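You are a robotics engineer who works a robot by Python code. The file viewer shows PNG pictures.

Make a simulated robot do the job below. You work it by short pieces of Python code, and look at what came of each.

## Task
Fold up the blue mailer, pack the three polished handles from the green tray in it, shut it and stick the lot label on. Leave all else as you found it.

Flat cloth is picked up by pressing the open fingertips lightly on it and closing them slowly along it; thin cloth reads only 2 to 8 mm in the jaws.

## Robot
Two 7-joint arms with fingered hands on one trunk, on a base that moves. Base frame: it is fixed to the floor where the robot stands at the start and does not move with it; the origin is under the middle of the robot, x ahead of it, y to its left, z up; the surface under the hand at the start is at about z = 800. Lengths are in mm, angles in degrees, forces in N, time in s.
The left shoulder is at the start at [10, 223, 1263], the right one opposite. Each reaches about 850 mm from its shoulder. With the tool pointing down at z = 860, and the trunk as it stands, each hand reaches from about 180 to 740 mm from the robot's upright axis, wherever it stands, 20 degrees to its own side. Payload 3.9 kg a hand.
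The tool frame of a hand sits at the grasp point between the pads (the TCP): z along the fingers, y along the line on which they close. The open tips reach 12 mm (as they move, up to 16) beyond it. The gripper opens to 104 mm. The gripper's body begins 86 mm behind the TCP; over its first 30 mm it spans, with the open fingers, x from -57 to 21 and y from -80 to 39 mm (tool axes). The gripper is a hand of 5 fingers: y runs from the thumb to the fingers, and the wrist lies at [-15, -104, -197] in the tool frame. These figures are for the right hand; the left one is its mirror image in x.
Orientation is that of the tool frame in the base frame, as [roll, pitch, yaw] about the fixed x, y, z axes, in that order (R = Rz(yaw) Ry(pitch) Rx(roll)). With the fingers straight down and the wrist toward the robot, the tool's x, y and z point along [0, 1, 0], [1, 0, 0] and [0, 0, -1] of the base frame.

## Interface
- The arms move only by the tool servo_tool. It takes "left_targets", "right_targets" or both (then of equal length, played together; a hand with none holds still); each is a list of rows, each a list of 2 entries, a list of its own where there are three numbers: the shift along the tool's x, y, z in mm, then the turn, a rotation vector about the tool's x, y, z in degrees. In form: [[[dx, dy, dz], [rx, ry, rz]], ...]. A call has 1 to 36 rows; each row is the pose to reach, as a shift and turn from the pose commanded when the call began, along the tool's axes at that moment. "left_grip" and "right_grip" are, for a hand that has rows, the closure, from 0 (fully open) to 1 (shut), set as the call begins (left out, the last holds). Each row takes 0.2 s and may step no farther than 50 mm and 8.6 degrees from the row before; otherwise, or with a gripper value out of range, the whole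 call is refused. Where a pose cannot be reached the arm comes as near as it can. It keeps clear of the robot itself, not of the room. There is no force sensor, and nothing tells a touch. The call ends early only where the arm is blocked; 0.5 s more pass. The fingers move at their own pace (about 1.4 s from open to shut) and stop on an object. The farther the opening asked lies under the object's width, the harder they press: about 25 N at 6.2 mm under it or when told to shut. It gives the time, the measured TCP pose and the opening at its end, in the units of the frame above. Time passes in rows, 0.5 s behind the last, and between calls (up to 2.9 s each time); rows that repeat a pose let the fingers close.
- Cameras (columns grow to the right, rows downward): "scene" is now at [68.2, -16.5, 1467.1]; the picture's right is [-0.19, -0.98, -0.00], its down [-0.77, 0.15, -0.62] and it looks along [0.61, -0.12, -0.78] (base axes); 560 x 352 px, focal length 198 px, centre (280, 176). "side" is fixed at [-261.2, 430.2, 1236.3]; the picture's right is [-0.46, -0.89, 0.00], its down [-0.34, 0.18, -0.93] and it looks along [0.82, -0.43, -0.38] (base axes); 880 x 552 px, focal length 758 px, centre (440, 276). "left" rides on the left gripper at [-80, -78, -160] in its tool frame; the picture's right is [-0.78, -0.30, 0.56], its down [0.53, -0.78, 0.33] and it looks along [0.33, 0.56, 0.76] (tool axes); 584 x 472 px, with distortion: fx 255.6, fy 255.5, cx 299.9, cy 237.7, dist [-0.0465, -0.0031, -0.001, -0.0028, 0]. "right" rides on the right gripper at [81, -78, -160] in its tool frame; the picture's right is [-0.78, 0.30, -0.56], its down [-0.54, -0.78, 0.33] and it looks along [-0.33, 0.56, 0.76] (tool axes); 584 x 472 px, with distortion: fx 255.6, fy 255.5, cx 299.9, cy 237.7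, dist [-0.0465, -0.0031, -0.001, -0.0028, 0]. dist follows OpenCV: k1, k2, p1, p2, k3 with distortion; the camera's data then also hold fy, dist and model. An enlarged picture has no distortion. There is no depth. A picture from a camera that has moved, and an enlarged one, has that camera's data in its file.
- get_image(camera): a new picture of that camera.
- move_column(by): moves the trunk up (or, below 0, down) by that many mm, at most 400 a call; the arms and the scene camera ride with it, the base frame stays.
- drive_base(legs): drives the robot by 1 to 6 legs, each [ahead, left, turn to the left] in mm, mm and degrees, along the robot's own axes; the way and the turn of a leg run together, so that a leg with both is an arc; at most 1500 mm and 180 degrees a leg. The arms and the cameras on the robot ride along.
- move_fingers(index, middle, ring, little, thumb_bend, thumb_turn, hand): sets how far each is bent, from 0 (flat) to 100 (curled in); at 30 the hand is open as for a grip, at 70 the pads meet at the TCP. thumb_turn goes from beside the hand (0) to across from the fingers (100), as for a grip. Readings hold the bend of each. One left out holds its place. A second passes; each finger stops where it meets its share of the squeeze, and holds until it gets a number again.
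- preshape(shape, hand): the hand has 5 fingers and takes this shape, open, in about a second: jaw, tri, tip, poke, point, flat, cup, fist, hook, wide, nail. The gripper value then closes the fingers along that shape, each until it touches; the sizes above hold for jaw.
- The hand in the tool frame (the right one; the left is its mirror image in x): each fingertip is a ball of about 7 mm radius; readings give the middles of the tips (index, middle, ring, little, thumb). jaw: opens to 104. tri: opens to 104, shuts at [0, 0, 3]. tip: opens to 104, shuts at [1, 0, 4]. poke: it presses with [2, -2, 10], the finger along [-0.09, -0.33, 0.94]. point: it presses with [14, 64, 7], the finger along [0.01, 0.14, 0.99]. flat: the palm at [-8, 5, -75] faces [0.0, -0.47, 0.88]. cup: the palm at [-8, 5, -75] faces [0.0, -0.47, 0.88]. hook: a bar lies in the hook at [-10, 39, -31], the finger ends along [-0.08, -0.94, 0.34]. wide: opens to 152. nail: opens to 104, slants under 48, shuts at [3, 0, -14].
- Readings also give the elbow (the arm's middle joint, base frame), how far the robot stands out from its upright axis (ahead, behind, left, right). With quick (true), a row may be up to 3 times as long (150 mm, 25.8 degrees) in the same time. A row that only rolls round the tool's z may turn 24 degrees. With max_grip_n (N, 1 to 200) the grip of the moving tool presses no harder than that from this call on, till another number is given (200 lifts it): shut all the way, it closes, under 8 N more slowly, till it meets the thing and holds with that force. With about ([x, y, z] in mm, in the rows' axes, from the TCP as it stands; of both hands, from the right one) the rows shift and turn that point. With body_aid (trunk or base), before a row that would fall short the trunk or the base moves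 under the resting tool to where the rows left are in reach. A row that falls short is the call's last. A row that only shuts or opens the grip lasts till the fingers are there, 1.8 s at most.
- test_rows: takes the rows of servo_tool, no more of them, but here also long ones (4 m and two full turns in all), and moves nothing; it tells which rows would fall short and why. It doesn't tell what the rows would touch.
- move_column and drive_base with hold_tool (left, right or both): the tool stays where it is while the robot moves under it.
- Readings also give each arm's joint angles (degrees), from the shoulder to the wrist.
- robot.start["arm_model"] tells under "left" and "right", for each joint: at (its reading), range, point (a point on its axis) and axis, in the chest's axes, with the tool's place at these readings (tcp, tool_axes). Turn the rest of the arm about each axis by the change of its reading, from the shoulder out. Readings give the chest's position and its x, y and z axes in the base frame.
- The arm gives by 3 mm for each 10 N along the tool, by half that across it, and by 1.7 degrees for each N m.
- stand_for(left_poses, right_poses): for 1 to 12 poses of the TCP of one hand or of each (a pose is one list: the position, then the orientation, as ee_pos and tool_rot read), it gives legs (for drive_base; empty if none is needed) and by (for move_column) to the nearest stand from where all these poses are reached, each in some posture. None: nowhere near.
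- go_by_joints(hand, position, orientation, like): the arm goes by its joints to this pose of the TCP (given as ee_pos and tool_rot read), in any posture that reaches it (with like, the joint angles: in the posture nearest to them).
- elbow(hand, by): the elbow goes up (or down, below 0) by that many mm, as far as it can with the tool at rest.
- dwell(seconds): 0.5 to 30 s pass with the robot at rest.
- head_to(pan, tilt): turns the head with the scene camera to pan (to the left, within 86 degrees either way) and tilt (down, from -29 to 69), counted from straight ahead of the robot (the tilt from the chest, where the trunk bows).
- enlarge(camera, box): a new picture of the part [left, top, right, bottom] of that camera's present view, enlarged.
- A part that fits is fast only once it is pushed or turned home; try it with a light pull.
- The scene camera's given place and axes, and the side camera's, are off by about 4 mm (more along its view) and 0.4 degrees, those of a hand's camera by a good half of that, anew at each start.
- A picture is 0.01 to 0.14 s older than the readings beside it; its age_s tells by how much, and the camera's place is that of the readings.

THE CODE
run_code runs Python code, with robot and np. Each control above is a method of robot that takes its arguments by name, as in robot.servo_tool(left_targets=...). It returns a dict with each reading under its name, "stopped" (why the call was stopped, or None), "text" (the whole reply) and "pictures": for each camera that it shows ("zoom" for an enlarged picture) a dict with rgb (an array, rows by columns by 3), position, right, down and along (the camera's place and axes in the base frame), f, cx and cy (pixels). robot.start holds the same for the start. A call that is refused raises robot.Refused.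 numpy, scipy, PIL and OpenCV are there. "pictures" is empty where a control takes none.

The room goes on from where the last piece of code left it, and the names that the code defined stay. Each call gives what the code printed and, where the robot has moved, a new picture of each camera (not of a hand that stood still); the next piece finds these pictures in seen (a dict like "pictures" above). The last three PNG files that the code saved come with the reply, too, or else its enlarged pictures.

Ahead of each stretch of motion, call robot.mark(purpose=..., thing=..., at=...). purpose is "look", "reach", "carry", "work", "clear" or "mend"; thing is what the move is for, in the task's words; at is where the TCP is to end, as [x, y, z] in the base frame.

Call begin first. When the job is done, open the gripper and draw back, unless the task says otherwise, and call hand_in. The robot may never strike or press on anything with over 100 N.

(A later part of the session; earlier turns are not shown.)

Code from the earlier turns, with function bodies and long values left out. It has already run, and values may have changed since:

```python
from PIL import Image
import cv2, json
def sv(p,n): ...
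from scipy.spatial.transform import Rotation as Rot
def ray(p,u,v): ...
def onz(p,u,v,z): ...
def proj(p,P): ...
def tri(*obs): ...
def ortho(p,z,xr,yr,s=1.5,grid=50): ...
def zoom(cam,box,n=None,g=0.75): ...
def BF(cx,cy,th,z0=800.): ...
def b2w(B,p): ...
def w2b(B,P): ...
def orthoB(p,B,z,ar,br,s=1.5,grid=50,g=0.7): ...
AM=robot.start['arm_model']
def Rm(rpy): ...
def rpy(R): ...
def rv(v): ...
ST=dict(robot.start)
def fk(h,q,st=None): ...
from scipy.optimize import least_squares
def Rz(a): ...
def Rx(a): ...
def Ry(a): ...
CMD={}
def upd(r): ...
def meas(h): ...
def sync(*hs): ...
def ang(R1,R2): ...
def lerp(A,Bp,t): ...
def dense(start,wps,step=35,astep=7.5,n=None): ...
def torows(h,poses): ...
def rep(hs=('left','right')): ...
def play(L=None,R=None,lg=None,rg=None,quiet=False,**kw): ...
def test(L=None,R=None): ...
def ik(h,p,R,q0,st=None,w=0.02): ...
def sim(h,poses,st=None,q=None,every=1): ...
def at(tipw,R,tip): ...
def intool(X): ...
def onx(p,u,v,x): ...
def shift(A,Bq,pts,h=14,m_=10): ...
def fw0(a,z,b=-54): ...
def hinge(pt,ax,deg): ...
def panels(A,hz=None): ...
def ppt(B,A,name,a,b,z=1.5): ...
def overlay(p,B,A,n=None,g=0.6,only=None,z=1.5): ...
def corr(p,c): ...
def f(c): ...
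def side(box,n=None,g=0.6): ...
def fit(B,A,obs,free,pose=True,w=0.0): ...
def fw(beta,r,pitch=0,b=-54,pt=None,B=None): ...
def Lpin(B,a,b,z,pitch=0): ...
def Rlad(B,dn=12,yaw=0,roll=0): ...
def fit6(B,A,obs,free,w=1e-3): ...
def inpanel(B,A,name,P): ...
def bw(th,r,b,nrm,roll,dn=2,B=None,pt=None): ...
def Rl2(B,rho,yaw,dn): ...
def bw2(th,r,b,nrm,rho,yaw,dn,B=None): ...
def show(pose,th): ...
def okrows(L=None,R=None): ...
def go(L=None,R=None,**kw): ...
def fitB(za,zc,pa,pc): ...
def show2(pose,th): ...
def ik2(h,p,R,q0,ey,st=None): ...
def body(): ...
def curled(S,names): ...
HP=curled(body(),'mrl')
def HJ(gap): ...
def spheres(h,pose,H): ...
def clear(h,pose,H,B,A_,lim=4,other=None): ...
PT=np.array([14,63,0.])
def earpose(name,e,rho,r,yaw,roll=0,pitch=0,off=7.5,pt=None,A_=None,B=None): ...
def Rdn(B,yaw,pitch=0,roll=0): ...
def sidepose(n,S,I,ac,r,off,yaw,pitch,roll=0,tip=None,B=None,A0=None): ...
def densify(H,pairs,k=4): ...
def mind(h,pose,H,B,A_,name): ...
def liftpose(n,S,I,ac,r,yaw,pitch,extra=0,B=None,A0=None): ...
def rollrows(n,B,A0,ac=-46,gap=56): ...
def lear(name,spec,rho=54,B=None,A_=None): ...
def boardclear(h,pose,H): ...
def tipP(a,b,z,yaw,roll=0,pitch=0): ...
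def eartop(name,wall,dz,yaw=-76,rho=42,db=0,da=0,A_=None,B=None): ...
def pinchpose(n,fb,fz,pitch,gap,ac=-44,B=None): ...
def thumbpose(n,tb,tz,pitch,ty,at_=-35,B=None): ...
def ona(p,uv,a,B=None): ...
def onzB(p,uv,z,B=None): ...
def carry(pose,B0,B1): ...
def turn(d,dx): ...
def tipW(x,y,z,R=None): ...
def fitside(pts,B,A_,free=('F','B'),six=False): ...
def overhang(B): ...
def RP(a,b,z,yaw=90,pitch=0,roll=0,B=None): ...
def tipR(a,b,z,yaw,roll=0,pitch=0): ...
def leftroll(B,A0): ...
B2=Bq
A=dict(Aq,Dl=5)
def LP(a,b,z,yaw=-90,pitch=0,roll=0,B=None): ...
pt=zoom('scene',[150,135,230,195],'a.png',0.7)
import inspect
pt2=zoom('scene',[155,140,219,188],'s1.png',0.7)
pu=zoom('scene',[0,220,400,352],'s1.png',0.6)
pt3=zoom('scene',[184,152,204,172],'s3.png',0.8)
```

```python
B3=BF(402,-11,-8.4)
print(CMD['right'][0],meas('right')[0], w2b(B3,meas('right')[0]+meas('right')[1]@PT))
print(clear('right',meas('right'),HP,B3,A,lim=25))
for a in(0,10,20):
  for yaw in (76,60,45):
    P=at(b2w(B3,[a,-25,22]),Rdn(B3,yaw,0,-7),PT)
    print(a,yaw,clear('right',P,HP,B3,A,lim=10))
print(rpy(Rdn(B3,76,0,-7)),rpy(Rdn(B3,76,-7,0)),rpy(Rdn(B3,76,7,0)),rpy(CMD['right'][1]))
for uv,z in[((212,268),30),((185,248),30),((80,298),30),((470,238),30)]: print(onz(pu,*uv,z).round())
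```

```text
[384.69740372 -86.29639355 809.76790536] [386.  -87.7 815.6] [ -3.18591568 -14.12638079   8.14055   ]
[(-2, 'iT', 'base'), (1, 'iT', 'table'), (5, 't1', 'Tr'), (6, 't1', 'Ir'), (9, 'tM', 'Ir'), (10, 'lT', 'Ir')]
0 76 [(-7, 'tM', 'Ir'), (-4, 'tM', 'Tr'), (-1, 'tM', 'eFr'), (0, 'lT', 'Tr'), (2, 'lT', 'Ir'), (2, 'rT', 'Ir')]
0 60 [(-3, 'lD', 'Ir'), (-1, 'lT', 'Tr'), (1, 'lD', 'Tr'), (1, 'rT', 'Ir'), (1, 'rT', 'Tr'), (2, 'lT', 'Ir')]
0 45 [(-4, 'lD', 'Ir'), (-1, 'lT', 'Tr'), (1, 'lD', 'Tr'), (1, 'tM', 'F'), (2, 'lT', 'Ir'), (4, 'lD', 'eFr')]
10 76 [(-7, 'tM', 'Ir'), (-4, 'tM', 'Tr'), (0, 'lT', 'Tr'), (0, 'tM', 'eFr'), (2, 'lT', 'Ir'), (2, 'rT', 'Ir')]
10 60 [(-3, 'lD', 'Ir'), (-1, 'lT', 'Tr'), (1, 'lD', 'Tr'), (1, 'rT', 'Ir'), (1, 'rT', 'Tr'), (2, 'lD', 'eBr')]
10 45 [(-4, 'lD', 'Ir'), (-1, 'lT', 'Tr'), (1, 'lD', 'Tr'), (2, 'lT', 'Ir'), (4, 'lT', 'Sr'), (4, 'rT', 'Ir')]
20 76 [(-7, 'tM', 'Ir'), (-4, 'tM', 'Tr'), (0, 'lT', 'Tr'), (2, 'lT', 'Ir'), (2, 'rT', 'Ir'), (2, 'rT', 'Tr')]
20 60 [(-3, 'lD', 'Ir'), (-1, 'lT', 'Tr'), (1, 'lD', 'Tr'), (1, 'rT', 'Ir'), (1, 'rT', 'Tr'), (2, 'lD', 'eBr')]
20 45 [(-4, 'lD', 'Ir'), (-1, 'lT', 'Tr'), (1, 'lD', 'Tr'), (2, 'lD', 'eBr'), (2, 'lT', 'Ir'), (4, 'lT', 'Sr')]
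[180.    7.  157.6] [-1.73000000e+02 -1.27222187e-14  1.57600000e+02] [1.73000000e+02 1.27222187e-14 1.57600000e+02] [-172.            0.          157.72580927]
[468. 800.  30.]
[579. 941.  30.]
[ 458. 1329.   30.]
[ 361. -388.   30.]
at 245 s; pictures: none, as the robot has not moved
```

```python
def clr(h,pose,H,B,A_,names,lim=40):
    n,C,r=spheres(h,pose,H); Cb=w2b(B,C); out={}
    for k,(T,poly) in panels(A_).items():
        if names and k not in names: continue
        Q=(np.c_[Cb,np.ones(len(Cb))]@np.linalg.inv(T).T)[:,:3]; P=np.array(poly,np.float32); best=(1e9,'')
        for i,q in enumerate(Q):
            dz=max(0,abs(q[2]-1.5)-1.5); d=max(0,-cv2.pointPolygonTest(P,(float(q[0]),float(q[1])),True))
            best=min(best,(round(float(np.hypot(d,dz)-r[i]),1),n[i]))
        if best[0]<lim: out[k]=best
    return out
for a in (-3,15,22,28):
    P=at(b2w(B3,[a,-6,20]),Rdn(B3,76,-8,0),PT); print(a,clr('right',P,HP,B3,A,None,25))
B4=BF(467,-8,-7)
overhang(B4)
P0=at(b2w(B3,[10,-8,20]),Rdn(B3,76,-8,0),PT)
P1=carry(at(b2w(B3,[24,-6,20]),Rdn(B3,76,-8,0),PT),B3,B4)
L1=carry(CMD['left'],B3,B4)
Rr=dense(CMD['right'],[P0],n=2)+dense(P0,[P1],n=7)
Ll=[CMD['left']]*2+dense(CMD['left'],[L1],n=7)
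test(Ll,Rr); sim('right',Rr,every=4); sim('left',Ll,every=4)
print(clear('left',L1,HJ(12),B4,A,lim=-50,other=('right',P1,HP)),boardclear('left',L1,HJ(12)))
```

```text
-3 {'base': (9.5, 'iT'), 'Tr': (20.4, 'tM'), 'Ir': (18.6, 'tM')}
15 {'base': (9.5, 'iT'), 'B': (11.5, 'lP'), 'lid': (11.3, 'pa0'), 'Tr': (20.4, 'tM'), 'Ir': (18.6, 'tM')}
22 {'base': (9.5, 'iT'), 'B': (4.6, 'lP'), 'lid': (4.4, 'pa0'), 'flr': (20.9, 'pc0'), 'Tr': (20.4, 'tM'), 'Ir': (18.6, 'tM')}
28 {'base': (9.5, 'iT'), 'B': (-1.4, 'lP'), 'lid': (-1.6, 'pa0'), 'flr': (15.2, 'pc0'), 'Tr': (20.4, 'tM'), 'Ir': (18.6, 'tM')}
-118 [ 381.2 -116.3  800. ] overhang -37.1
118 [409.9 117.9 800. ] overhang -47.8
232 [423.8 231.  800. ] overhang -53.0
every row is in reach
left fingertips at the last pose, as now bent (base frame): [[440.0, 102.0, 826.0], [456.0, 99.0, 827.0], [472.0, 97.0, 830.0], [487.0, 95.0, 841.0], [447.0, 119.0, 828.0]]
right fingertips at the last pose, as now bent (base frame): [[490.0, -21.0, 822.0], [490.0, -85.0, 889.0], [504.0, -93.0, 894.0], [515.0, -96.0, 898.0], [476.0, -44.0, 853.0]]
0 tcp [392. -85. 819.] q [  8.  22. -19. 107.  44. -84. -41.] e 0.0 0.0 elb [ 106. -278.  962.] wr [ 377. -161. 1029.]
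4 tcp [435. -82. 829.] q [ 16.  20. -20. 100.  45. -86. -43.] e 0.0 0.0 elb [ 146. -267.  969.] wr [ 420. -158. 1039.]
8 tcp [481. -80. 829.] q [ 23.  18. -21.  89.  46. -85. -47.] e 0.0 0.0 elb [ 186. -253.  981.] wr [ 468. -156. 1039.]
0 tcp [383. 109. 828.] q [  82.   30. -125.   98.  -67.   23.  126.] e 0.0 0.0 elb [ 331.  436. 1210.] wr [ 413.  210. 1026.]
4 tcp [409. 110. 828.] q [  80.   30. -120.   92.  -63.   28.  120.] e 0.0 0.0 elb [ 330.  434. 1200.] wr [ 438.  211. 1026.]
8 tcp [445. 111. 828.] q [  78.   29. -116.   84.  -59.   33.  115.] e 0.0 0.0 elb [ 332.  426. 1189.] wr [ 472.  213. 1026.]
[] (80, 'w2')
at 245 s; pictures: scene, side
```

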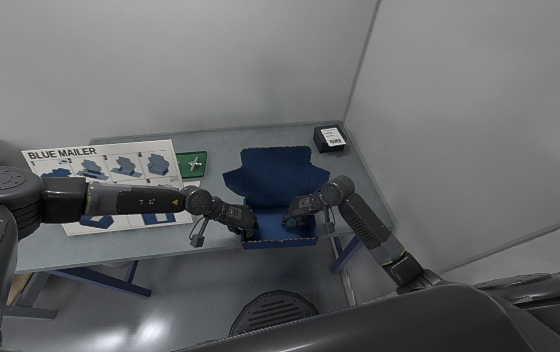

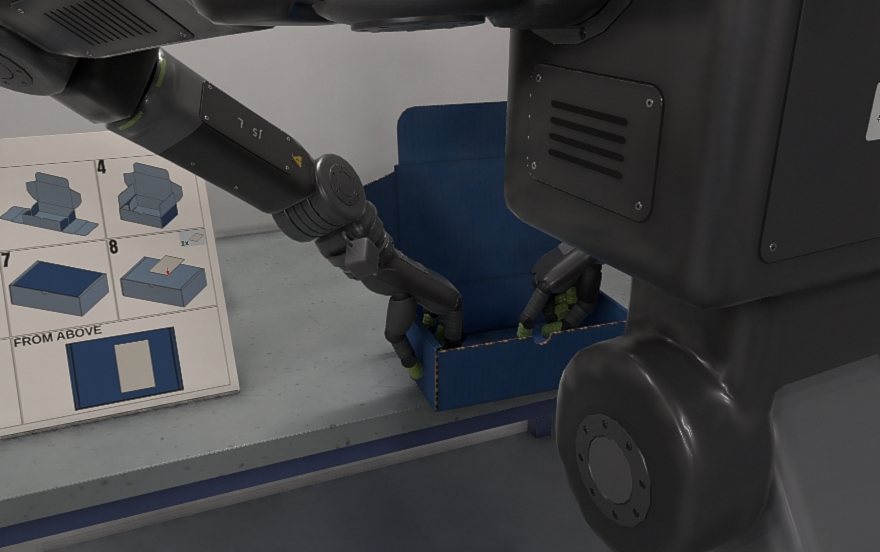

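```python
robot.mark(purpose='carry',thing='blue mailer',at=L1[0].round().tolist())
r=go(L=Ll,R=Rr)
pq=side([330,80,700,430],'s1.png',0.6); overlay(pq,B4,A,'s1.png')
pl=zoom('left',[180,40,420,330],'s2.png',0.6)
```

```text
left pos [446.6 109.4 826.4] rpy [-1.799e+02  1.000e-01 -7.100e+00] err [ 1.8 -1.9 -2.1] aerr 0.2 gap 7.5 
   q [77.4, 28.7, -115.7, 84.3, -58.9, 33.2, 114.1] elbow [331.8, 426.5, 1192.1] 
   bend [68.0, 70.0, 70.0, 70.0, 67.0, 100.0] tips [[-9.4, 9.2, 4.4], [10.6, 9.3, 2.2], [26.4, 9.2, -1.6], [41.8, 8.6, -11.6], [-1.2, -8.3, 2.1]]
right pos [481.8 -83.8 829.8] rpy [-171.8    0.   159.3] err [ 1.  -3.7  1. ] aerr 0.4 gap 0.0 
   q [23.1, 17.6, -21.0, 89.3, 45.6, -85.2, -46.9] elbow [185.5, -255.2, 982.2] 
   bend [29.0, 100.0, 100.0, 100.0, 99.0, 87.0] tips [[14.4, 61.8, -0.7], [-10.0, -6.6, -57.8], [-24.8, -10.5, -62.3], [-37.1, -10.5, -67.5], [17.6, 30.6, -26.3]]
at 248 s; pictures: scene, right, left, side, s1.png, s2.png
```

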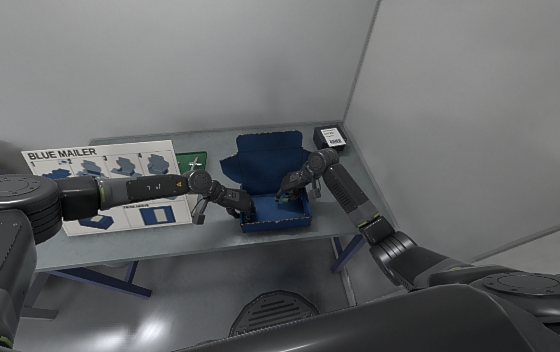

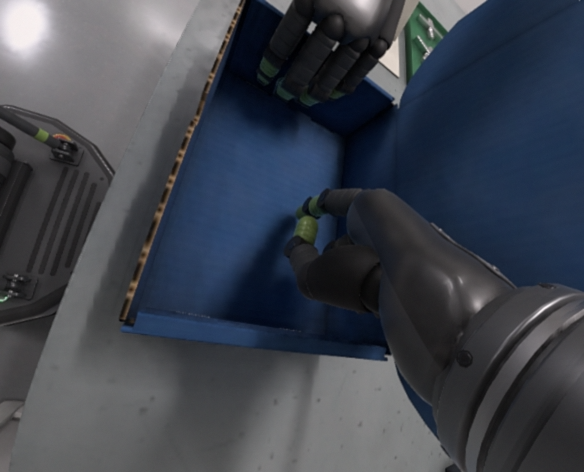

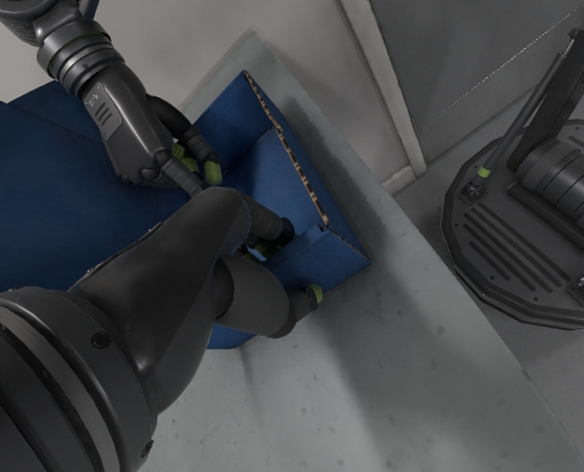

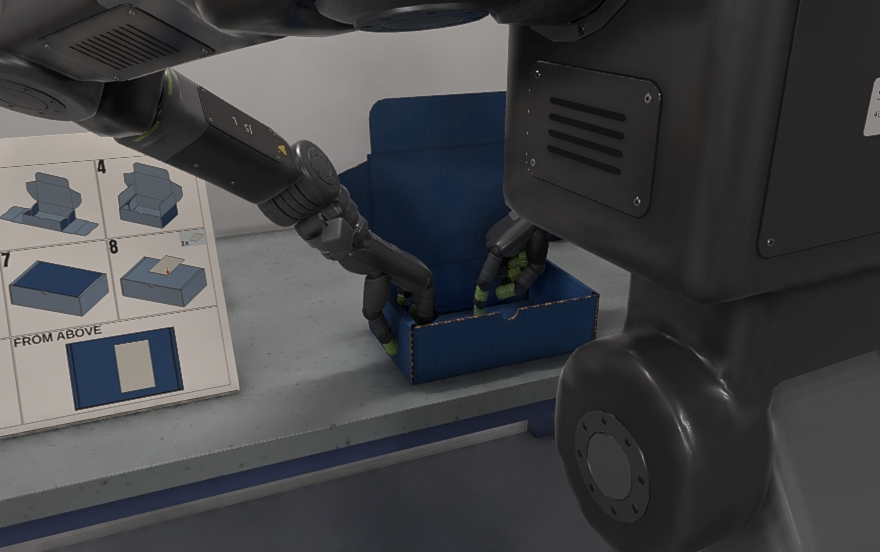

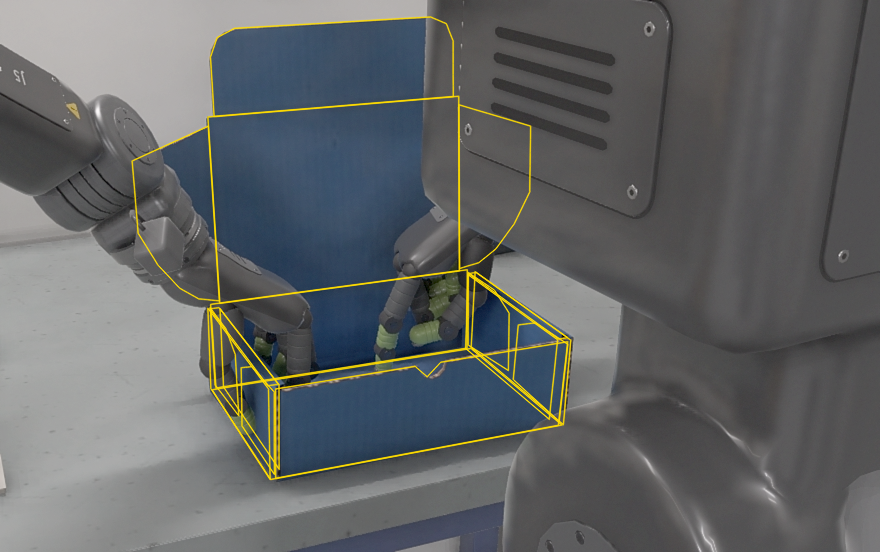

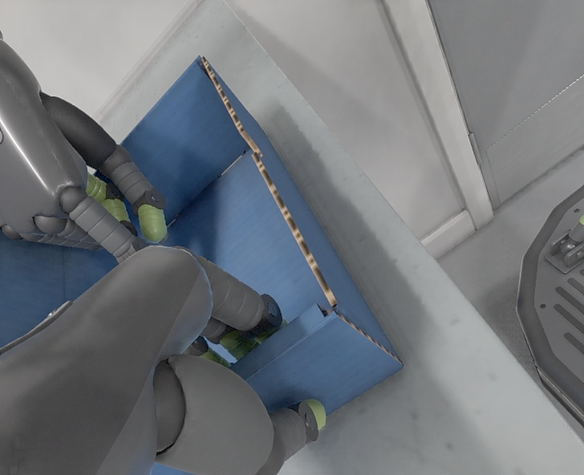

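```python
robot.mark(purpose='clear',thing='blue mailer',at=CMD['left'][0].round().tolist())
r=go(L=[CMD['left']]*2,lg=0.66)
pr=zoom('right',[200,0,420,180],'s1.png',0.55)
pl=zoom('left',[220,170,400,320],'s2.png',0.55)
```

```text
left pos [446.4 109.4 826.3] rpy [ 1.8e+02  1.0e-01 -7.1e+00] err [ 1.6 -1.9 -2.2] aerr 0.2 gap 34.2 
   q [77.4, 28.7, -115.7, 84.3, -58.9, 33.2, 114.0] elbow [331.8, 426.5, 1192.1] 
   bend [56.0, 56.0, 56.0, 56.0, 57.0, 100.0] tips [[-6.1, 25.6, 4.7], [10.8, 24.8, 3.6], [27.0, 24.7, -0.1], [42.4, 27.5, -11.7], [-0.1, -25.4, 2.8]]
at 250 s; pictures: scene, left, side, s1.png, s2.png
```

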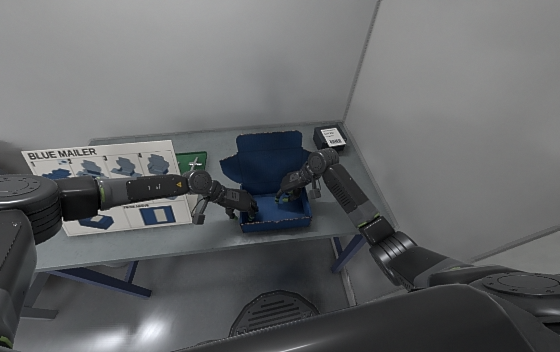

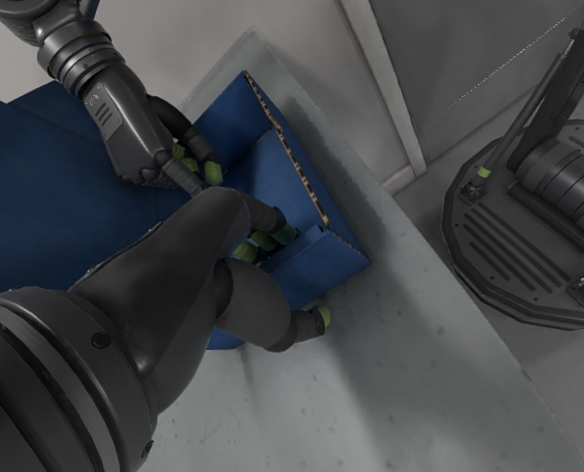

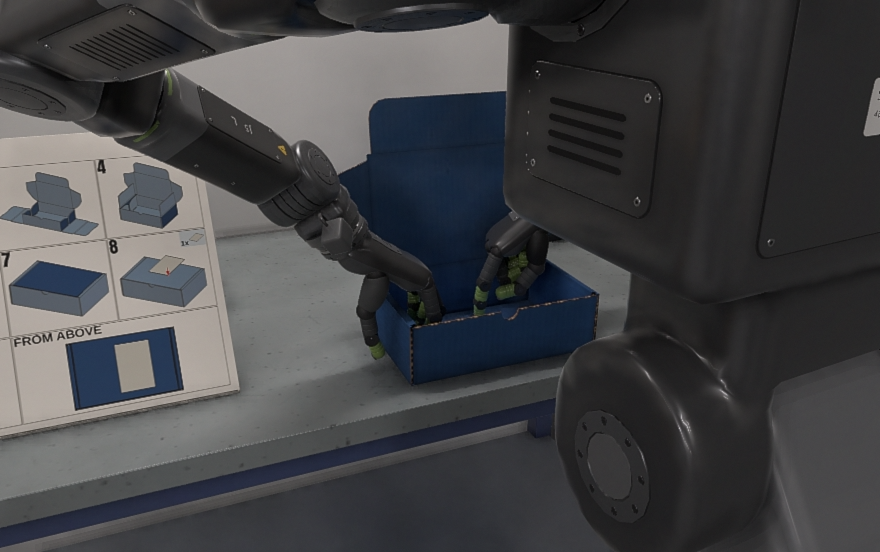

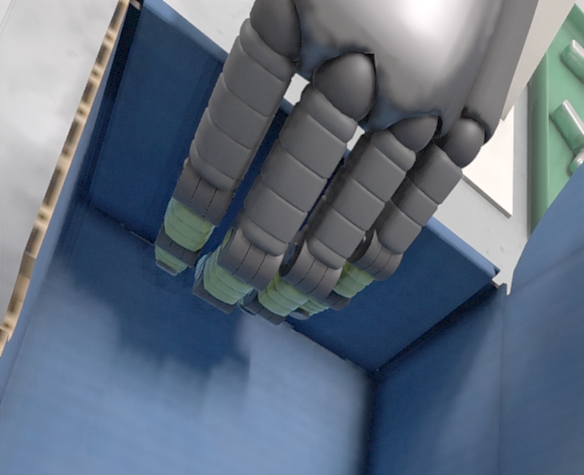

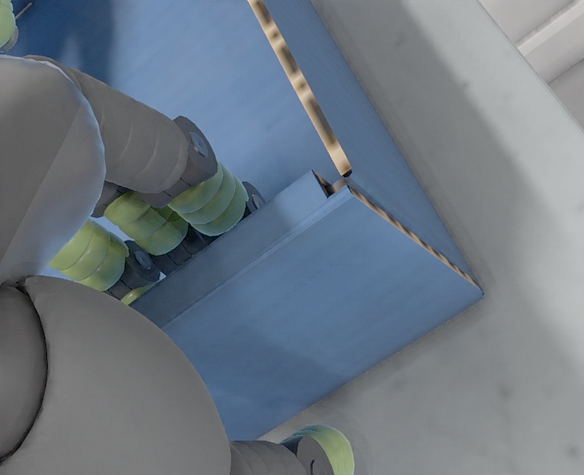

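```python
pr_t=zoom('right',[385,0,465,80],'s1.png',0.7)
pb1=zoom('scene',[10,125,190,175],'s2.png',0.9)
pb2=side([0,100,240,250],'s3.png',1.0)
print(pr_t['rgb'].shape,pb1['rgb'].shape)
```

```text
(475, 584, 3) (352, 560, 3)
at 250 s; pictures: s1.png, s2.png, s3.png
```

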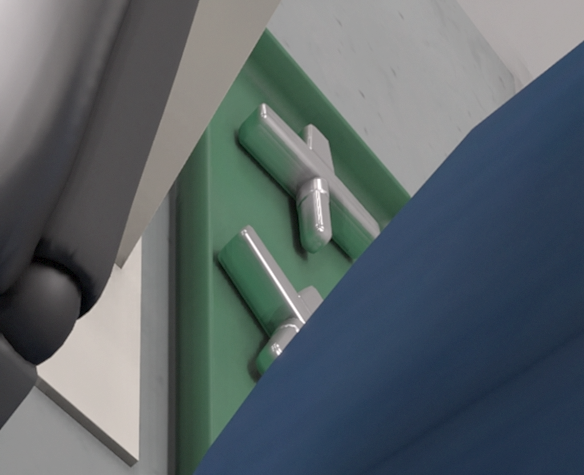

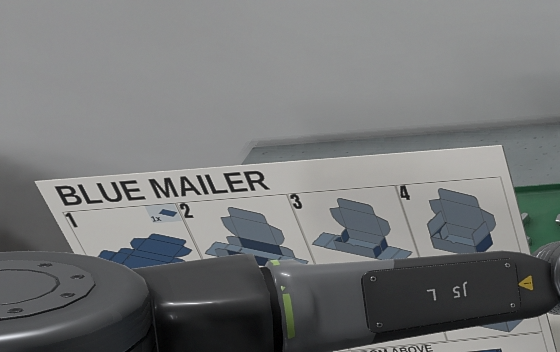

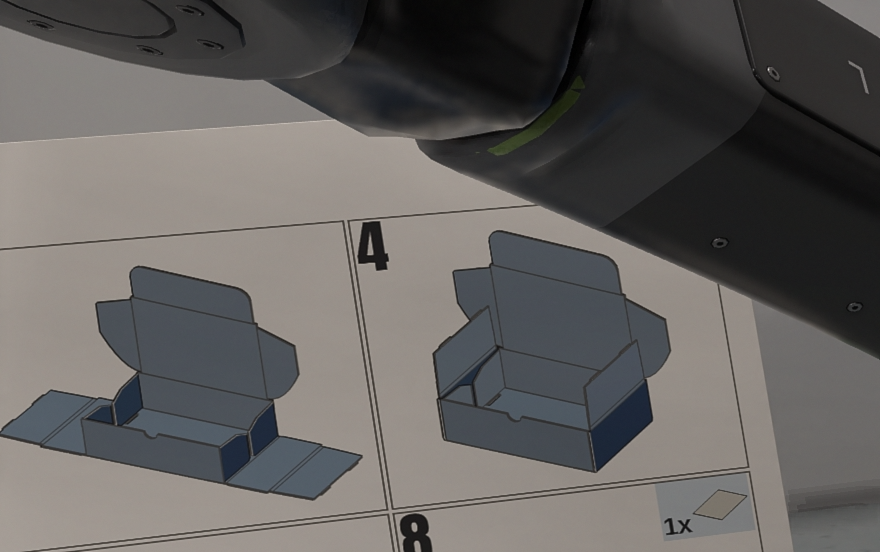

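```python
for nm,uv,z in[('h2 end',(262,106),818),('h2 stem',(318,240),812),('h2 hub',(312,127),815),('h2 mid',(315,180),818),('h2 far',(378,228),818),('h1 end',(246,228),818),('h1 stem',(268,360),812),('tray left',(268,30),820),('tray left',(410,195),820),('tray front',(207,140),820),('tray front',(205,440),820),('plate',(137,463),803),('plate',(140,240),803)]:
    print(nm,onz(pr_t,*uv,z).round())
print(tri((pr_t,246,229),(pt3,243,303)))
print(tri((pr_t,316,238),(pt3,58,305)))
print(tri((pb1,400,184),(pb2,349,221)))
# top edge: intersect scene rays with plane of side line
o1,d1=ray(pb2,0,143);o2,d2=ray(pb2,330,120); nrm=np.cross(d1,d2)
for uv in[(501,145),(35,181),(270,163)]:
    o,d=ray(pb1,*uv); t=((o1-o)@nrm)/(d@nrm); print(uv,(o+t*d).round())
Image.fromarray(np.hstack([ortho(pr_t,815,(660,900),(220,520),2),ortho(pt2,815,(660,900),(220,520),2)])).save('s1.png')
```

```text
h2 end [721. 475. 818.]
h2 stem [762. 445. 812.]
h2 hub [761. 505. 815.]
h2 mid [753. 463. 818.]
h2 far [797. 474. 818.]
h1 end [703. 394. 818.]
h1 stem [719. 350. 812.]
tray left [727. 522. 820.]
tray left [823. 513. 820.]
tray front [681. 417. 820.]
tray front [666. 268. 820.]
plate [656. 269. 803.]
plate [665. 376. 803.]
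(array([652.8, 291.5, 863.7]), [16.5, 16.5])
(array([694.6, 344.5, 847.6]), [2.9, 2.9])
(array([ 613.7,  385. , 1039.7]), [0.8, 0.8])
(501, 145) [ 619.  279. 1067.]
(35, 181) [ 646.  690. 1069.]
(270, 163) [ 632.  489. 1068.]
at 250 s; pictures: s1.png
```

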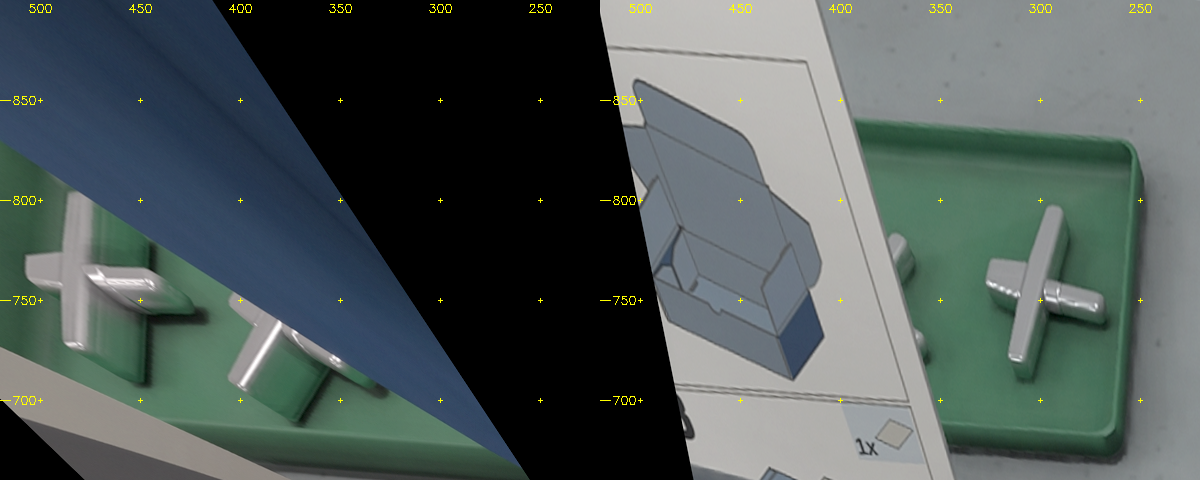

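```python
def stand(x,y,h,z=1261.5):
    R=Rz(h); return {'chest position':np.array([x,y,z])+R@np.array([-32.,0,0]),'chest axes':R.T}
_b0=np.array([467,291,800.]);_t0=np.array([619,279,1068.]);_e=np.array([27,411,0.])
BQ=np.array([_b0+(_t0-_b0)*t+_e*u for t in np.linspace(0,1,40) for u in np.linspace(0,1,55)])
from scipy.spatial import cKDTree
BT=cKDTree(BQ)
def armsph(pts):
    C=[];r=[]
    for t in np.linspace(0,1,8): C.append(pts[2]*(1-t)+pts[3]*t); r.append(60+17*(t>0.9))
    for t in np.linspace(0,1,8): C.append(pts[4]*(1-t)+pts[5]*t); r.append(55-12*t)
    C+= [pts[5],pts[6]]; r+=[50,48]
    return np.array(C),np.array(r)
def bclear(h,pose,H,pts):
    C,r=armsph(pts); n,C2,r2=spheres(h,pose,H)
    return round(float((BT.query(C)[0]-r).min())),round(float((BT.query(C2)[0]-r2).min()))
def ikz(h,p,R,q0,ez,st=None):
    lo,hi=np.array(AM[h]['range']).T; q0=np.clip(np.array(q0,float),lo+0.1,hi-0.1)
    def f(q):
        P,Q,pts,_=fk(h,q,st)
        return np.r_[P-p,3*np.degrees(Rot.from_matrix(Q@R.T).as_rotvec()),0.05*(pts[3][2]-ez),0.002*(q-q0)]
    s=least_squares(f,q0,bounds=(lo,hi)); P,Q,pts,_=fk(h,s.x,st)
    return s.x,np.linalg.norm(P-p),ang(Q,R),pts
W0=BF(0,0,0)
HD=[((754,301),-12),((742,385),-22),((760,474),-2)]
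def pick(h,i,off,z=813):
    (x,y),th=HD[i]; d=np.array([np.cos(np.radians(th)),np.sin(np.radians(th))])
    return np.r_[np.array([x,y])+off*d,z],Rdn(W0,th+(90 if h=='right' else -90))
for h,sts in(('left',[(200,200,-25),(200,230,-40)]),('right',[(200,250,20),(200,280,35),(180,330,35)])):
  for s in sts:
    st=stand(*s); print(h,s)
    for i in range(3):
        P=pick(h,i,24 if h=='right' else 24); out=[]
        for ez in(1100,1200,1300):
            q,e,ea,pts=ikz(h,*P,ST[h+'_joint angles'],ez,st); out.append((round(e),pts[3].round().astype(int).tolist(),bclear(h,P,HJ(30),pts)))
        print('  ',i,out,q.round())
```

```text
left (200, 200, -25)
   0 [(0, [556, 527, 1100], (-44, 91)), (0, [605, 506, 1200], (34, 91)), (0, [619, 473, 1229], (55, 91))] [  86.   40. -147.   58.    4.   46.   63.]
   1 [(0, [541, 554, 1100], (-51, 90)), (0, [592, 538, 1200], (27, 90)), (0, [608, 510, 1226], (48, 90))] [  85.   46. -147.   55.   -2.   57.   53.]
   2 [(0, [513, 591, 1100], (-48, 73)), (0, [566, 583, 1200], (11, 73)), (0, [584, 561, 1220], (28, 73))] [  83.   56. -147.   50.    5.   56.   56.]
left (200, 230, -40)
   0 [(0, [580, 566, 1100], (-28, 91)), (0, [634, 548, 1200], (43, 91)), (0, [659, 505, 1247], (78, 91))] [  91.   61. -147.   74.   -2.   36.   65.]
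   1 [(0, [557, 594, 1100], (-47, 90)), (0, [612, 584, 1200], (32, 90)), (0, [642, 545, 1245], (68, 90))] [  90.   69. -147.   71.   -9.   47.   56.]
   2 [(0, [518, 628, 1100], (-49, 73)), (0, [573, 630, 1200], (10, 73)), (0, [609, 598, 1242], (43, 73))] [  88.   79. -147.   67.   -2.   46.   57.]
right (200, 250, 20)
   0 [(0, [562, -10, 1100], (131, 79)), (0, [603, 23, 1200], (128, 79)), (0, [605, 33, 1210], (126, 79))] [  83.   24. -134.   59.  164.  -22.  -74.]
   1 [(0, [567, 41, 1100], (64, 44)), (0, [601, 81, 1200], (58, 44)), (0, [601, 104, 1221], (54, 44))] [  85.   11. -142.   58.  164.  -11.  -53.]
   2 [(13, [535, 206, 1132], (-26, 77)), (13, [535, 208, 1134], (-32, 77)), (13, [536, 208, 1137], (-36, 77))] [ 63. -11.  -9.   6.  42. -49. -75.]
right (200, 280, 35)
   0 [(0, [584, -31, 1100], (135, 79)), (0, [636, -4, 1200], (135, 79)), (0, [651, 28, 1236], (133, 79))] [  87.   50. -137.   79.  164.  -12.  -78.]
   1 [(0, [604, 17, 1100], (74, 44)), (0, [651, 54, 1200], (73, 44)), (0, [660, 110, 1253], (69, 44))] [  91.   35. -147.   80.  -30.   -2.  138.]
   2 [(0, [614, 142, 1100], (40, 77)), (0, [643, 182, 1195], (61, 77)), (0, [643, 182, 1196], (61, 77))] [  80.   23. -132.   49.  164.  -26.  -72.]
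right (180, 330, 35)
   0 [(0, [553, -1, 1100], (129, 79)), (0, [606, 20, 1200], (129, 79)), (0, [621, 45, 1230], (127, 79))] [  84.   56. -134.   75.  164.  -19.  -84.]
   1 [(0, [573, 36, 1100], (66, 44)), (0, [623, 67, 1200], (66, 44)), (0, [637, 111, 1245], (63, 44))] [  90.   44. -143.   79.  164.   -3.  -64.]
   2 [(0, [597, 157, 1100], (26, 77)), (0, [631, 195, 1197], (54, 77)), (0, [631, 195, 1198], (54, 77))] [  80.   29. -130.   51.  164.  -28.  -77.]
at 250 s; pictures: none, as the robot has not moved
```

```python
pq=side([0,0,880,552],'s1.png',0.5)
def ony(p,u,v,y):
    o,d=ray(p,u,v); return o+d*(y-o[1])/d[1]
for nm,uv in[('disc centre',(612,462)),('disc front',(576,445)),('housing front',(556,410)),('housing bottom',(600,545)),('chest low front',(507,205))]:
    print(nm,[ony(pq,*uv,y).round().tolist() for y in(130,160,190)])
pl=robot.get_image(camera='left')['pictures']['left']
Image.fromarray((255*(np.asarray(pl['rgb'])/255.)**0.6).astype(np.uint8)).resize((1168,944)).save('s2.png')
for i in range(3):
    P=pick('left',i,24); print(robot.stand_for(left_poses=[list(P[0])+list(rpy(P[1]))])['text'])
```

```text
disc centre [[56.0, 130.0, 927.0], [24.0, 160.0, 958.0], [-8.0, 190.0, 989.0]]
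disc front [[95.0, 130.0, 917.0], [58.0, 160.0, 949.0], [22.0, 190.0, 981.0]]
housing front [[121.0, 130.0, 932.0], [82.0, 160.0, 962.0], [43.0, 190.0, 993.0]]
housing bottom [[60.0, 130.0, 854.0], [27.0, 160.0, 893.0], [-6.0, 190.0, 931.0]]
chest low front [[197.0, 130.0, 1068.0], [150.0, 160.0, 1085.0], [104.0, 190.0, 1101.0]]
legs: [[225.0, 75.0, 0.0]]
by: -200.0
legs: [[225.0, 150.0, 0.0]]
by: -200.0
legs: [[225.0, 150.0, 0.0]]
by: -200.0
at 250 s; pictures: scene, side, s1.png, s2.png
```

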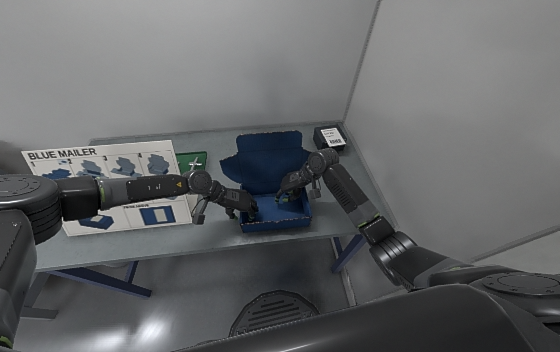

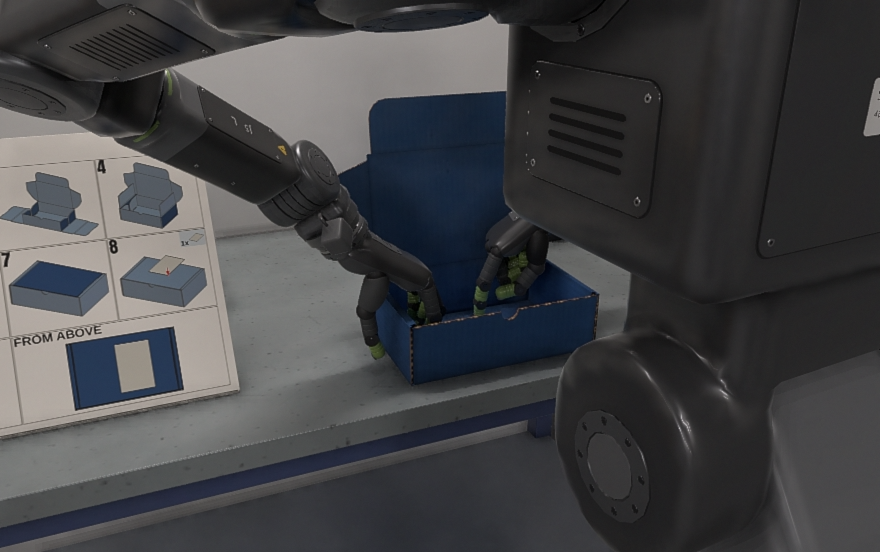

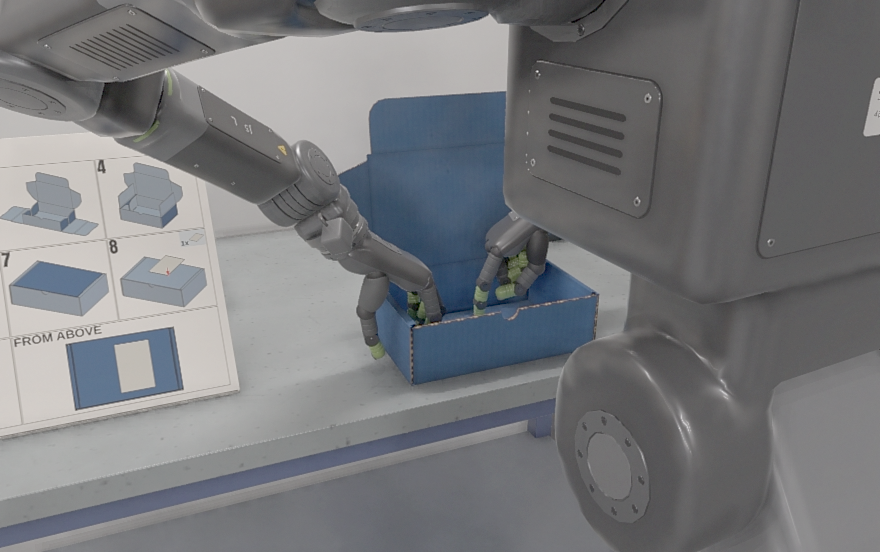

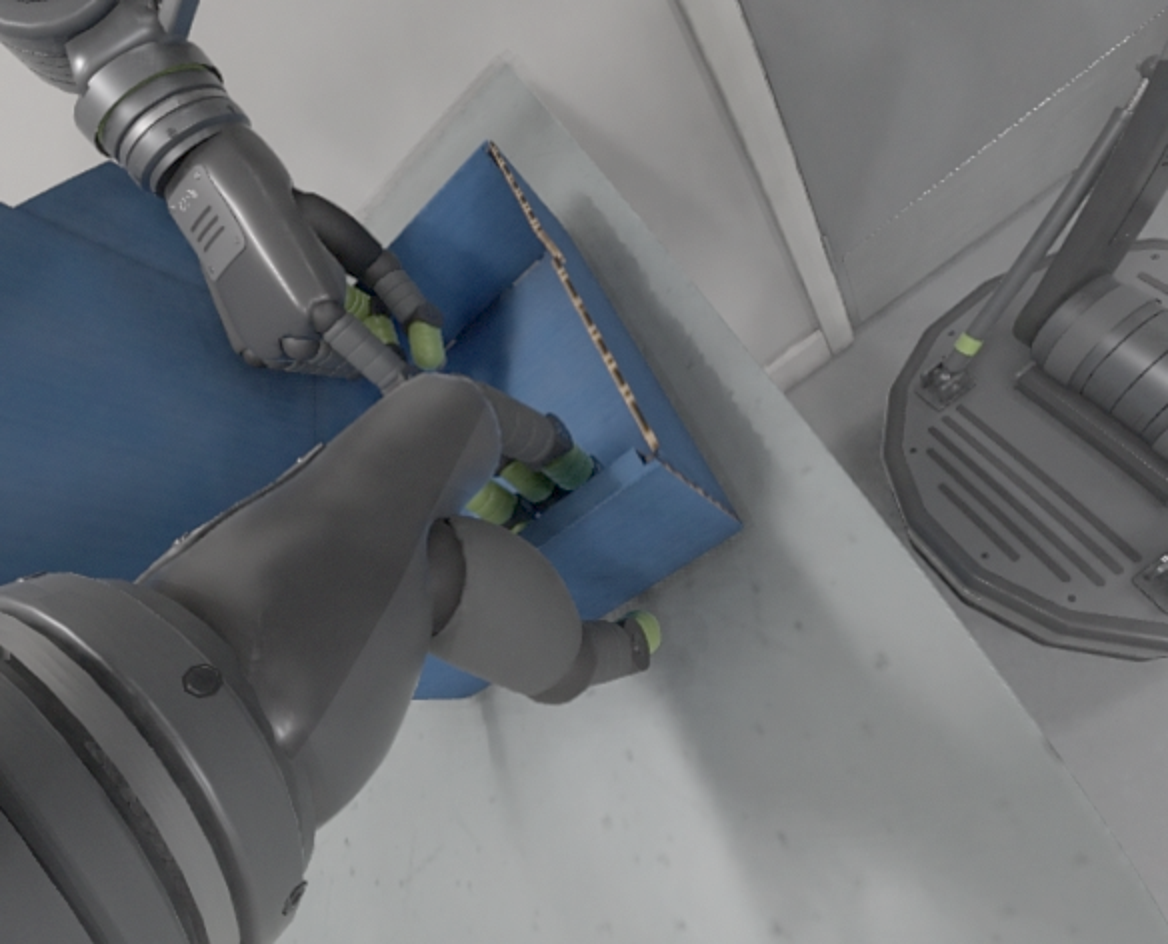

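```python
for s in [(250,200,-20),(250,230,-30),(255,260,-40),(270,230,-15)]:
    st=stand(*s); print(s)
    for i in range(3):
        P=pick('left',i,24); out=[]
        for ez in(1150,1200,1250,1300):
            q,e,ea,pts=ikz('left',*P,ST['left_joint angles'],ez,st); out.append((round(e),pts[3].round().astype(int).tolist(),bclear('left',P,HJ(30),pts)[0]))
        print('  ',i,out,q.round())
    for z in(14,330):
        P=LP(15,-55,z,B=B4); out=[]
        for ez in(1150,1250,1350):
            q,e,ea,pts=ikz('left',*P,ST['left_joint angles'],ez,st); out.append((round(e),pts[3].round().astype(int).tolist(),bclear('left',P,HJ(30),pts)[0],q.round().astype(int).tolist()))
        print('   box',z,out)
    P=pick('left',2,24,1130); out=[]
    for ez in(1250,1350,1450):
        q,e,ea,pts=ikz('left',*P,ST['left_joint angles'],ez,st); out.append((round(e),pts[3].round().astype(int).tolist(),bclear('left',P,HJ(30),pts)[0],q.round().astype(int).tolist()))
    print('   over',out)
```

```text
(250, 200, -20)
   0 [(0, [601, 560, 1150], 0), (0, [627, 540, 1200], 41), (0, [648, 498, 1242], 72), (0, [648, 498, 1242], 72)] [  89.   38. -147.   69.    1.   38.   65.]
   1 [(0, [580, 593, 1150], -12), (0, [608, 577, 1200], 31), (0, [633, 539, 1240], 63), (0, [633, 539, 1240], 63)] [  89.   45. -147.   66.   -6.   49.   55.]
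   2 [(0, [540, 637, 1150], -28), (0, [571, 625, 1200], 10), (0, [602, 595, 1237], 39), (0, [602, 595, 1237], 39)] [  87.   56. -147.   63.   -1.   48.   58.]
   box 14 [(0, [494, 339, 985], -6, [31, 2, -69, 88, -145, 62, 172]), (0, [588, 203, 1250], 123, [91, -17, -142, 89, 16, -16, 98]), (0, [573, 186, 1266], 144, [94, -21, -147, 89, 1, -15, 119])]
   box 330 [(1, [515, 283, 1504], 299, [140, -7, -125, 105, -30, 14, 172]), (0, [514, 282, 1505], 300, [141, -7, -125, 105, -30, 14, 172]), (0, [512, 282, 1505], 300, [141, -7, -125, 105, -30, 14, 172])]
   over [(0, [526, 674, 1250], 140, [77, 77, -61, 81, -61, 90, 116]), (0, [515, 670, 1341], 217, [142, 72, -147, 81, -39, 76, 104]), (0, [515, 670, 1341], 217, [142, 72, -147, 81, -39, 76, 104])]
(250, 230, -30)
   0 [(0, [627, 588, 1150], 6), (0, [654, 569, 1200], 52), (0, [679, 523, 1250], 88), (0, [680, 522, 1251], 88)] [  91.   50. -147.   79.   -3.   31.   67.]
   1 [(0, [599, 625, 1150], -4), (0, [629, 610, 1200], 38), (0, [661, 568, 1249], 77), (0, [661, 568, 1249], 77)] [  91.   59. -147.   77.  -11.   42.   59.]
   2 [(0, [550, 670, 1150], -26), (0, [582, 662, 1200], 11), (0, [621, 630, 1247], 48), (0, [621, 630, 1247], 48)] [  91.   71. -147.   74.   -7.   41.   61.]
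   box 14 [(0, [637, 271, 1150], 7, [72, 4, -116, 89, 41, -34, 47]), (0, [604, 194, 1250], 124, [91, -12, -142, 89, 17, -19, 101]), (0, [589, 179, 1265], 145, [94, -16, -147, 89, 7, -18, 117])]
   box 330 [(1, [517, 274, 1515], 286, [144, -7, -132, 106, -24, 12, 172]), (0, [516, 274, 1515], 286, [144, -7, -132, 106, -23, 11, 172]), (0, [515, 274, 1516], 287, [144, -7, -132, 106, -23, 11, 172])]
   over [(0, [537, 702, 1250], 136, [143, 94, -128, 92, -60, 87, 120]), (0, [525, 696, 1350], 222, [13, 106, -19, 92, -39, 71, 107]), (0, [531, 635, 1450], 223, [-5, 127, -25, 92, -7, 62, 83])]
(255, 260, -40)
   0 [(0, [653, 610, 1150], 6), (0, [682, 591, 1200], 62), (0, [709, 548, 1250], 100), (0, [711, 543, 1254], 102)] [  93.   63. -147.   88.   -9.   24.   71.]
   1 [(0, [619, 649, 1150], 5), (0, [651, 635, 1200], 47), (0, [685, 597, 1250], 86), (0, [686, 595, 1252], 88)] [  94.   73. -147.   87.  -19.   36.   64.]
   2 [(0, [560, 694, 1150], -23), (0, [594, 688, 1200], 14), (0, [633, 662, 1247], 51), (0, [633, 662, 1247], 51)] [  95.   88. -147.   84.  -18.   35.   67.]
   box 14 [(0, [660, 256, 1150], 18, [71, 9, -115, 90, 36, -36, 55]), (0, [621, 182, 1250], 129, [91, -6, -142, 90, 19, -23, 104]), (0, [605, 168, 1265], 149, [93, -10, -147, 90, 11, -22, 117])]
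   box 330 [(1, [519, 267, 1524], 273, [146, -6, -139, 107, -17, 9, 172]), (0, [518, 267, 1524], 273, [146, -7, -139, 107, -17, 9, 172]), (0, [517, 267, 1524], 273, [147, -7, -139, 107, -17, 9, 172])]
   over [(0, [548, 723, 1250], 132, [100, 107, -85, 101, -59, 84, 124]), (0, [534, 716, 1350], 222, [49, 115, -54, 101, -41, 69, 111]), (0, [538, 661, 1450], 223, [18, 129, -47, 101, -13, 58, 88])]
(270, 230, -15)
   0 [(0, [614, 575, 1150], 7), (0, [638, 553, 1200], 46), (0, [655, 510, 1242], 75), (0, [655, 510, 1242], 75)] [  89.   28. -147.   68.    2.   36.   67.]
   1 [(0, [592, 614, 1150], -7), (0, [619, 596, 1200], 35), (0, [642, 556, 1241], 67), (0, [642, 556, 1242], 67)] [  89.   37. -147.   68.   -5.   46.   58.]
   2 [(0, [549, 666, 1150], -26), (0, [579, 654, 1200], 12), (0, [611, 621, 1241], 43), (0, [610, 621, 1241], 43)] [  89.   49. -147.   67.   -2.   43.   61.]
   box 14 [(0, [495, 340, 996], -1, [33, -7, -74, 80, -145, 59, 172]), (0, [496, 339, 997], -2, [34, -7, -74, 80, -144, 59, 172]), (1, [497, 339, 998], -3, [34, -7, -75, 80, -144, 59, 172])]
   box 330 [(1, [514, 292, 1490], 297, [139, -15, -120, 97, -29, 18, 172]), (0, [513, 292, 1491], 297, [139, -15, -120, 97, -29, 17, 172]), (0, [511, 292, 1491], 298, [139, -15, -120, 97, -29, 17, 172])]
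   over [(0, [538, 702, 1250], 135, [81, 70, -67, 85, -62, 87, 121]), (0, [525, 697, 1350], 223, [132, 66, -136, 85, -38, 71, 107]), (0, [525, 689, 1372], 223, [138, 62, -147, 85, -32, 68, 103])]
at 250 s; pictures: none, as the robot has not moved
```

```python
def boxcloud(B,A_,names=None,s=8):
    out=[]
    for k,(T,poly) in panels(A_).items():
        if names and k not in names: continue
        P=np.array(poly,np.float32); lo=P.min(0);hi=P.max(0)
        for a in np.linspace(lo[0],hi[0],int((hi[0]-lo[0])/s)+2):
            for b in np.linspace(lo[1],hi[1],int((hi[1]-lo[1])/s)+2):
                if cv2.pointPolygonTest(P,(float(a),float(b)),True)>-0.5: out.append((T@np.array([a,b,1.5,1]))[:3])
    return b2w(B,np.array(out))
LT=cKDTree(boxcloud(B4,A,['lid','tuck','fll','flr']))
def run(h,poses,q,st,H,tag='',show=True):
    lo,hi=np.array(AM[h]['range']).T; mb=ml=mh=mhl=1e9; mm=(1e9,0); me=0; dq=0
    for p,R in poses:
        q2,e,ea,pts=ik(h,p,R,q,st); dq=max(dq,np.abs(q2-q).max()); q=q2; me=max(me,e+ea)
        C,r=armsph(pts); n,C2,r2=spheres(h,(p,R),H)
        mb=min(mb,(BT.query(C)[0]-r).min()); mh=min(mh,(BT.query(C2)[0]-r2).min()); ml=min(ml,(LT.query(C)[0]-r).min()); mhl=min(mhl,(LT.query(C2)[0]-r2).min())
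        m=np.minimum(q-lo,hi-q); mm=min(mm,(round(m.min()),int(m.argmin())+1))
    if show: print(f'{tag:8s} n{len(poses)} err{me:.0f} board arm{mb:.0f} hand{mh:.0f} lid arm{ml:.0f} hand{mhl:.0f} jm{mm} dq{dq:.0f} q',q.round().astype(int).tolist(),'elb',pts[3].round().astype(int).tolist())
    return q
def place(b,z,yaw=-70,a=-8,off=24):
    R=Rdn(B4,yaw); return b2w(B4,[a,b,z])+R[:,0]*off,R
def up(P,z): return np.r_[P[0][:2],z],P[1]
H30=HJ(30)
for s in [(250,200,-20),(250,230,-35),(230,200,-45)]:
    st=stand(*s); print(s)
    P=up(pick('left',0,24),1120)
    for ez in(1450,):
        q=ikz('left',*P,[90,30,-120,90,-50,50,110],ez,st)[0]; print(q.round())
        for i,b in((0,-62),(1,-4),(2,54)):
            G=pick('left',i,24); Q=place(b,15)
            q=run('left',dense(P,[up(G,1120),G]),q,st,H30,'pick%d'%i)
            q=run('left',dense(G,[up(G,1120),up(Q,1100)]),q,st,H30,'carry')
            q=run('left',dense(up(Q,1100),[Q]),q,st,H30,'place')
            q=run('left',dense(Q,[up(Q,1100)]),q,st,H30,'up',False); P=up(Q,1100)
```

```text
(250, 200, -20)
[ 133.   48. -147.   87.  -22.   58.  101.]
pick0    n9 err0 board arm60 hand62 lid arm263 hand205 jm(0, 3) dq6 q [85, 42, -135, 69, -16, 39, 75] elb [639, 520, 1224]
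carry    n23 err0 board arm79 hand61 lid arm130 hand8 jm(0, 3) dq7 q [155, -22, -133, 111, 5, 0, 167] elb [419, 235, 1526]
place    n9 err0 board arm151 hand209 lid arm32 hand9 jm(0, 2) dq22 q [94, -23, -145, 93, 19, -32, 120] elb [565, 177, 1265]
pick1    n24 err0 board arm32 hand61 lid arm133 hand9 jm(11, 3) dq25 q [76, 53, -118, 66, 146, -54, -110] elb [608, 576, 1200]
carry    n23 err0 board arm49 hand58 lid arm142 hand13 jm(16, 4) dq17 q [126, 6, -113, 122, 73, -38, 73] elb [592, 334, 1449]
place    n9 err0 board arm36 hand154 lid arm40 hand8 jm(17, 3) dq9 q [80, 0, -130, 104, 20, -43, 90] elb [629, 286, 1194]
pick2    n25 err0 board arm17 hand40 lid arm144 hand16 jm(7, 5) dq13 q [75, 62, -122, 63, 157, -50, -110] elb [578, 620, 1209]
carry    n24 err0 board arm35 hand32 lid arm156 hand31 jm(8, 4) dq13 q [118, 20, -107, 132, 69, -48, 69] elb [628, 399, 1404]
place    n9 err0 board arm-10 hand102 lid arm41 hand8 jm(12, 4) dq8 q [74, 14, -126, 112, 15, -47, 80] elb [642, 364, 1163]
(250, 230, -35)
[ 146.   74. -147.  100.  -47.   63.  123.]
pick0    n9 err0 board arm79 hand62 lid arm263 hand205 jm(0, 3) dq8 q [84, 63, -131, 83, -26, 30, 82] elb [678, 552, 1231]
carry    n23 err14 board arm92 hand61 lid arm133 hand8 jm(0, 3) dq12 q [156, -20, -142, 114, 8, -2, 172] elb [424, 229, 1532]
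place    n9 err0 board arm165 hand209 lid arm24 hand9 jm(0, 2) dq13 q [94, -16, -147, 96, 21, -37, 126] elb [584, 150, 1270]
pick1    n24 err0 board arm72 hand61 lid arm133 hand9 jm(0, 3) dq36 q [88, 69, -139, 81, 158, -41, -115] elb [661, 585, 1241]
carry    n23 err0 board arm82 hand58 lid arm142 hand13 jm(4, 3) dq15 q [121, 16, -111, 125, 69, -51, 80] elb [653, 310, 1420]
place    n9 err0 board arm45 hand154 lid arm31 hand8 jm(18, 3) dq7 q [79, 9, -129, 107, 18, -51, 96] elb [664, 256, 1188]
pick2    n25 err0 board arm44 hand40 lid arm144 hand16 jm(0, 3) dq18 q [85, 82, -138, 78, 164, -40, -115] elb [617, 640, 1242]
carry    n24 err0 board arm49 hand32 lid arm156 hand31 jm(0, 4) dq14 q [102, 29, -93, 136, 64, -70, 72] elb [703, 361, 1322]
place    n9 err0 board arm-39 hand102 lid arm40 hand8 jm(7, 4) dq7 q [65, 25, -117, 116, 13, -57, 79] elb [678, 355, 1128]
(230, 200, -45)
[  4. 127. -32. 102. -12.  53.  90.]
pick0    n9 err0 board arm17 hand62 lid arm263 hand205 jm(24, 2) dq20 q [-6, 75, -24, 85, -61, 46, 97] elb [621, 570, 1166]
carry    n23 err66 board arm46 hand61 lid arm97 hand8 jm(0, 2) dq43 q [-46, 147, 37, 124, -34, 2, 172] elb [663, 323, 1446]
place    n9 err177 board arm111 hand209 lid arm-20 hand9 jm(0, 1) dq92 q [-66, 147, 29, 126, 3, -21, 120] elb [699, 289, 1360]
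pick1    n24 err0 board arm-2 hand61 lid arm133 hand9 jm(0, 1) dq16 q [-29, 72, 2, 81, 120, -60, -100] elb [590, 597, 1163]
carry    n23 err0 board arm15 hand58 lid arm142 hand13 jm(0, 4) dq15 q [-63, 146, 71, 137, 65, -61, 81] elb [690, 291, 1385]
place    n9 err147 board arm87 hand154 lid arm-3 hand8 jm(0, 1) dq9 q [-66, 147, 24, 129, -1, -24, 123] elb [700, 290, 1359]
pick2    n25 err10 board arm-49 hand40 lid arm144 hand16 jm(0, 4) dq14 q [-22, 42, 44, 73, 82, -89, -92] elb [501, 569, 1038]
carry    n24 err22 board arm-49 hand32 lid arm152 hand31 jm(0, 4) dq34 q [69, 39, -58, 144, 63, -98, 61] elb [707, 310, 1178]
place    n9 err10 board arm-60 hand102 lid arm41 hand8 jm(0, 4) dq9 q [31, 44, -81, 124, 7, -62, 56] elb [638, 413, 1051]
at 250 s; pictures: none, as the robot has not moved
```

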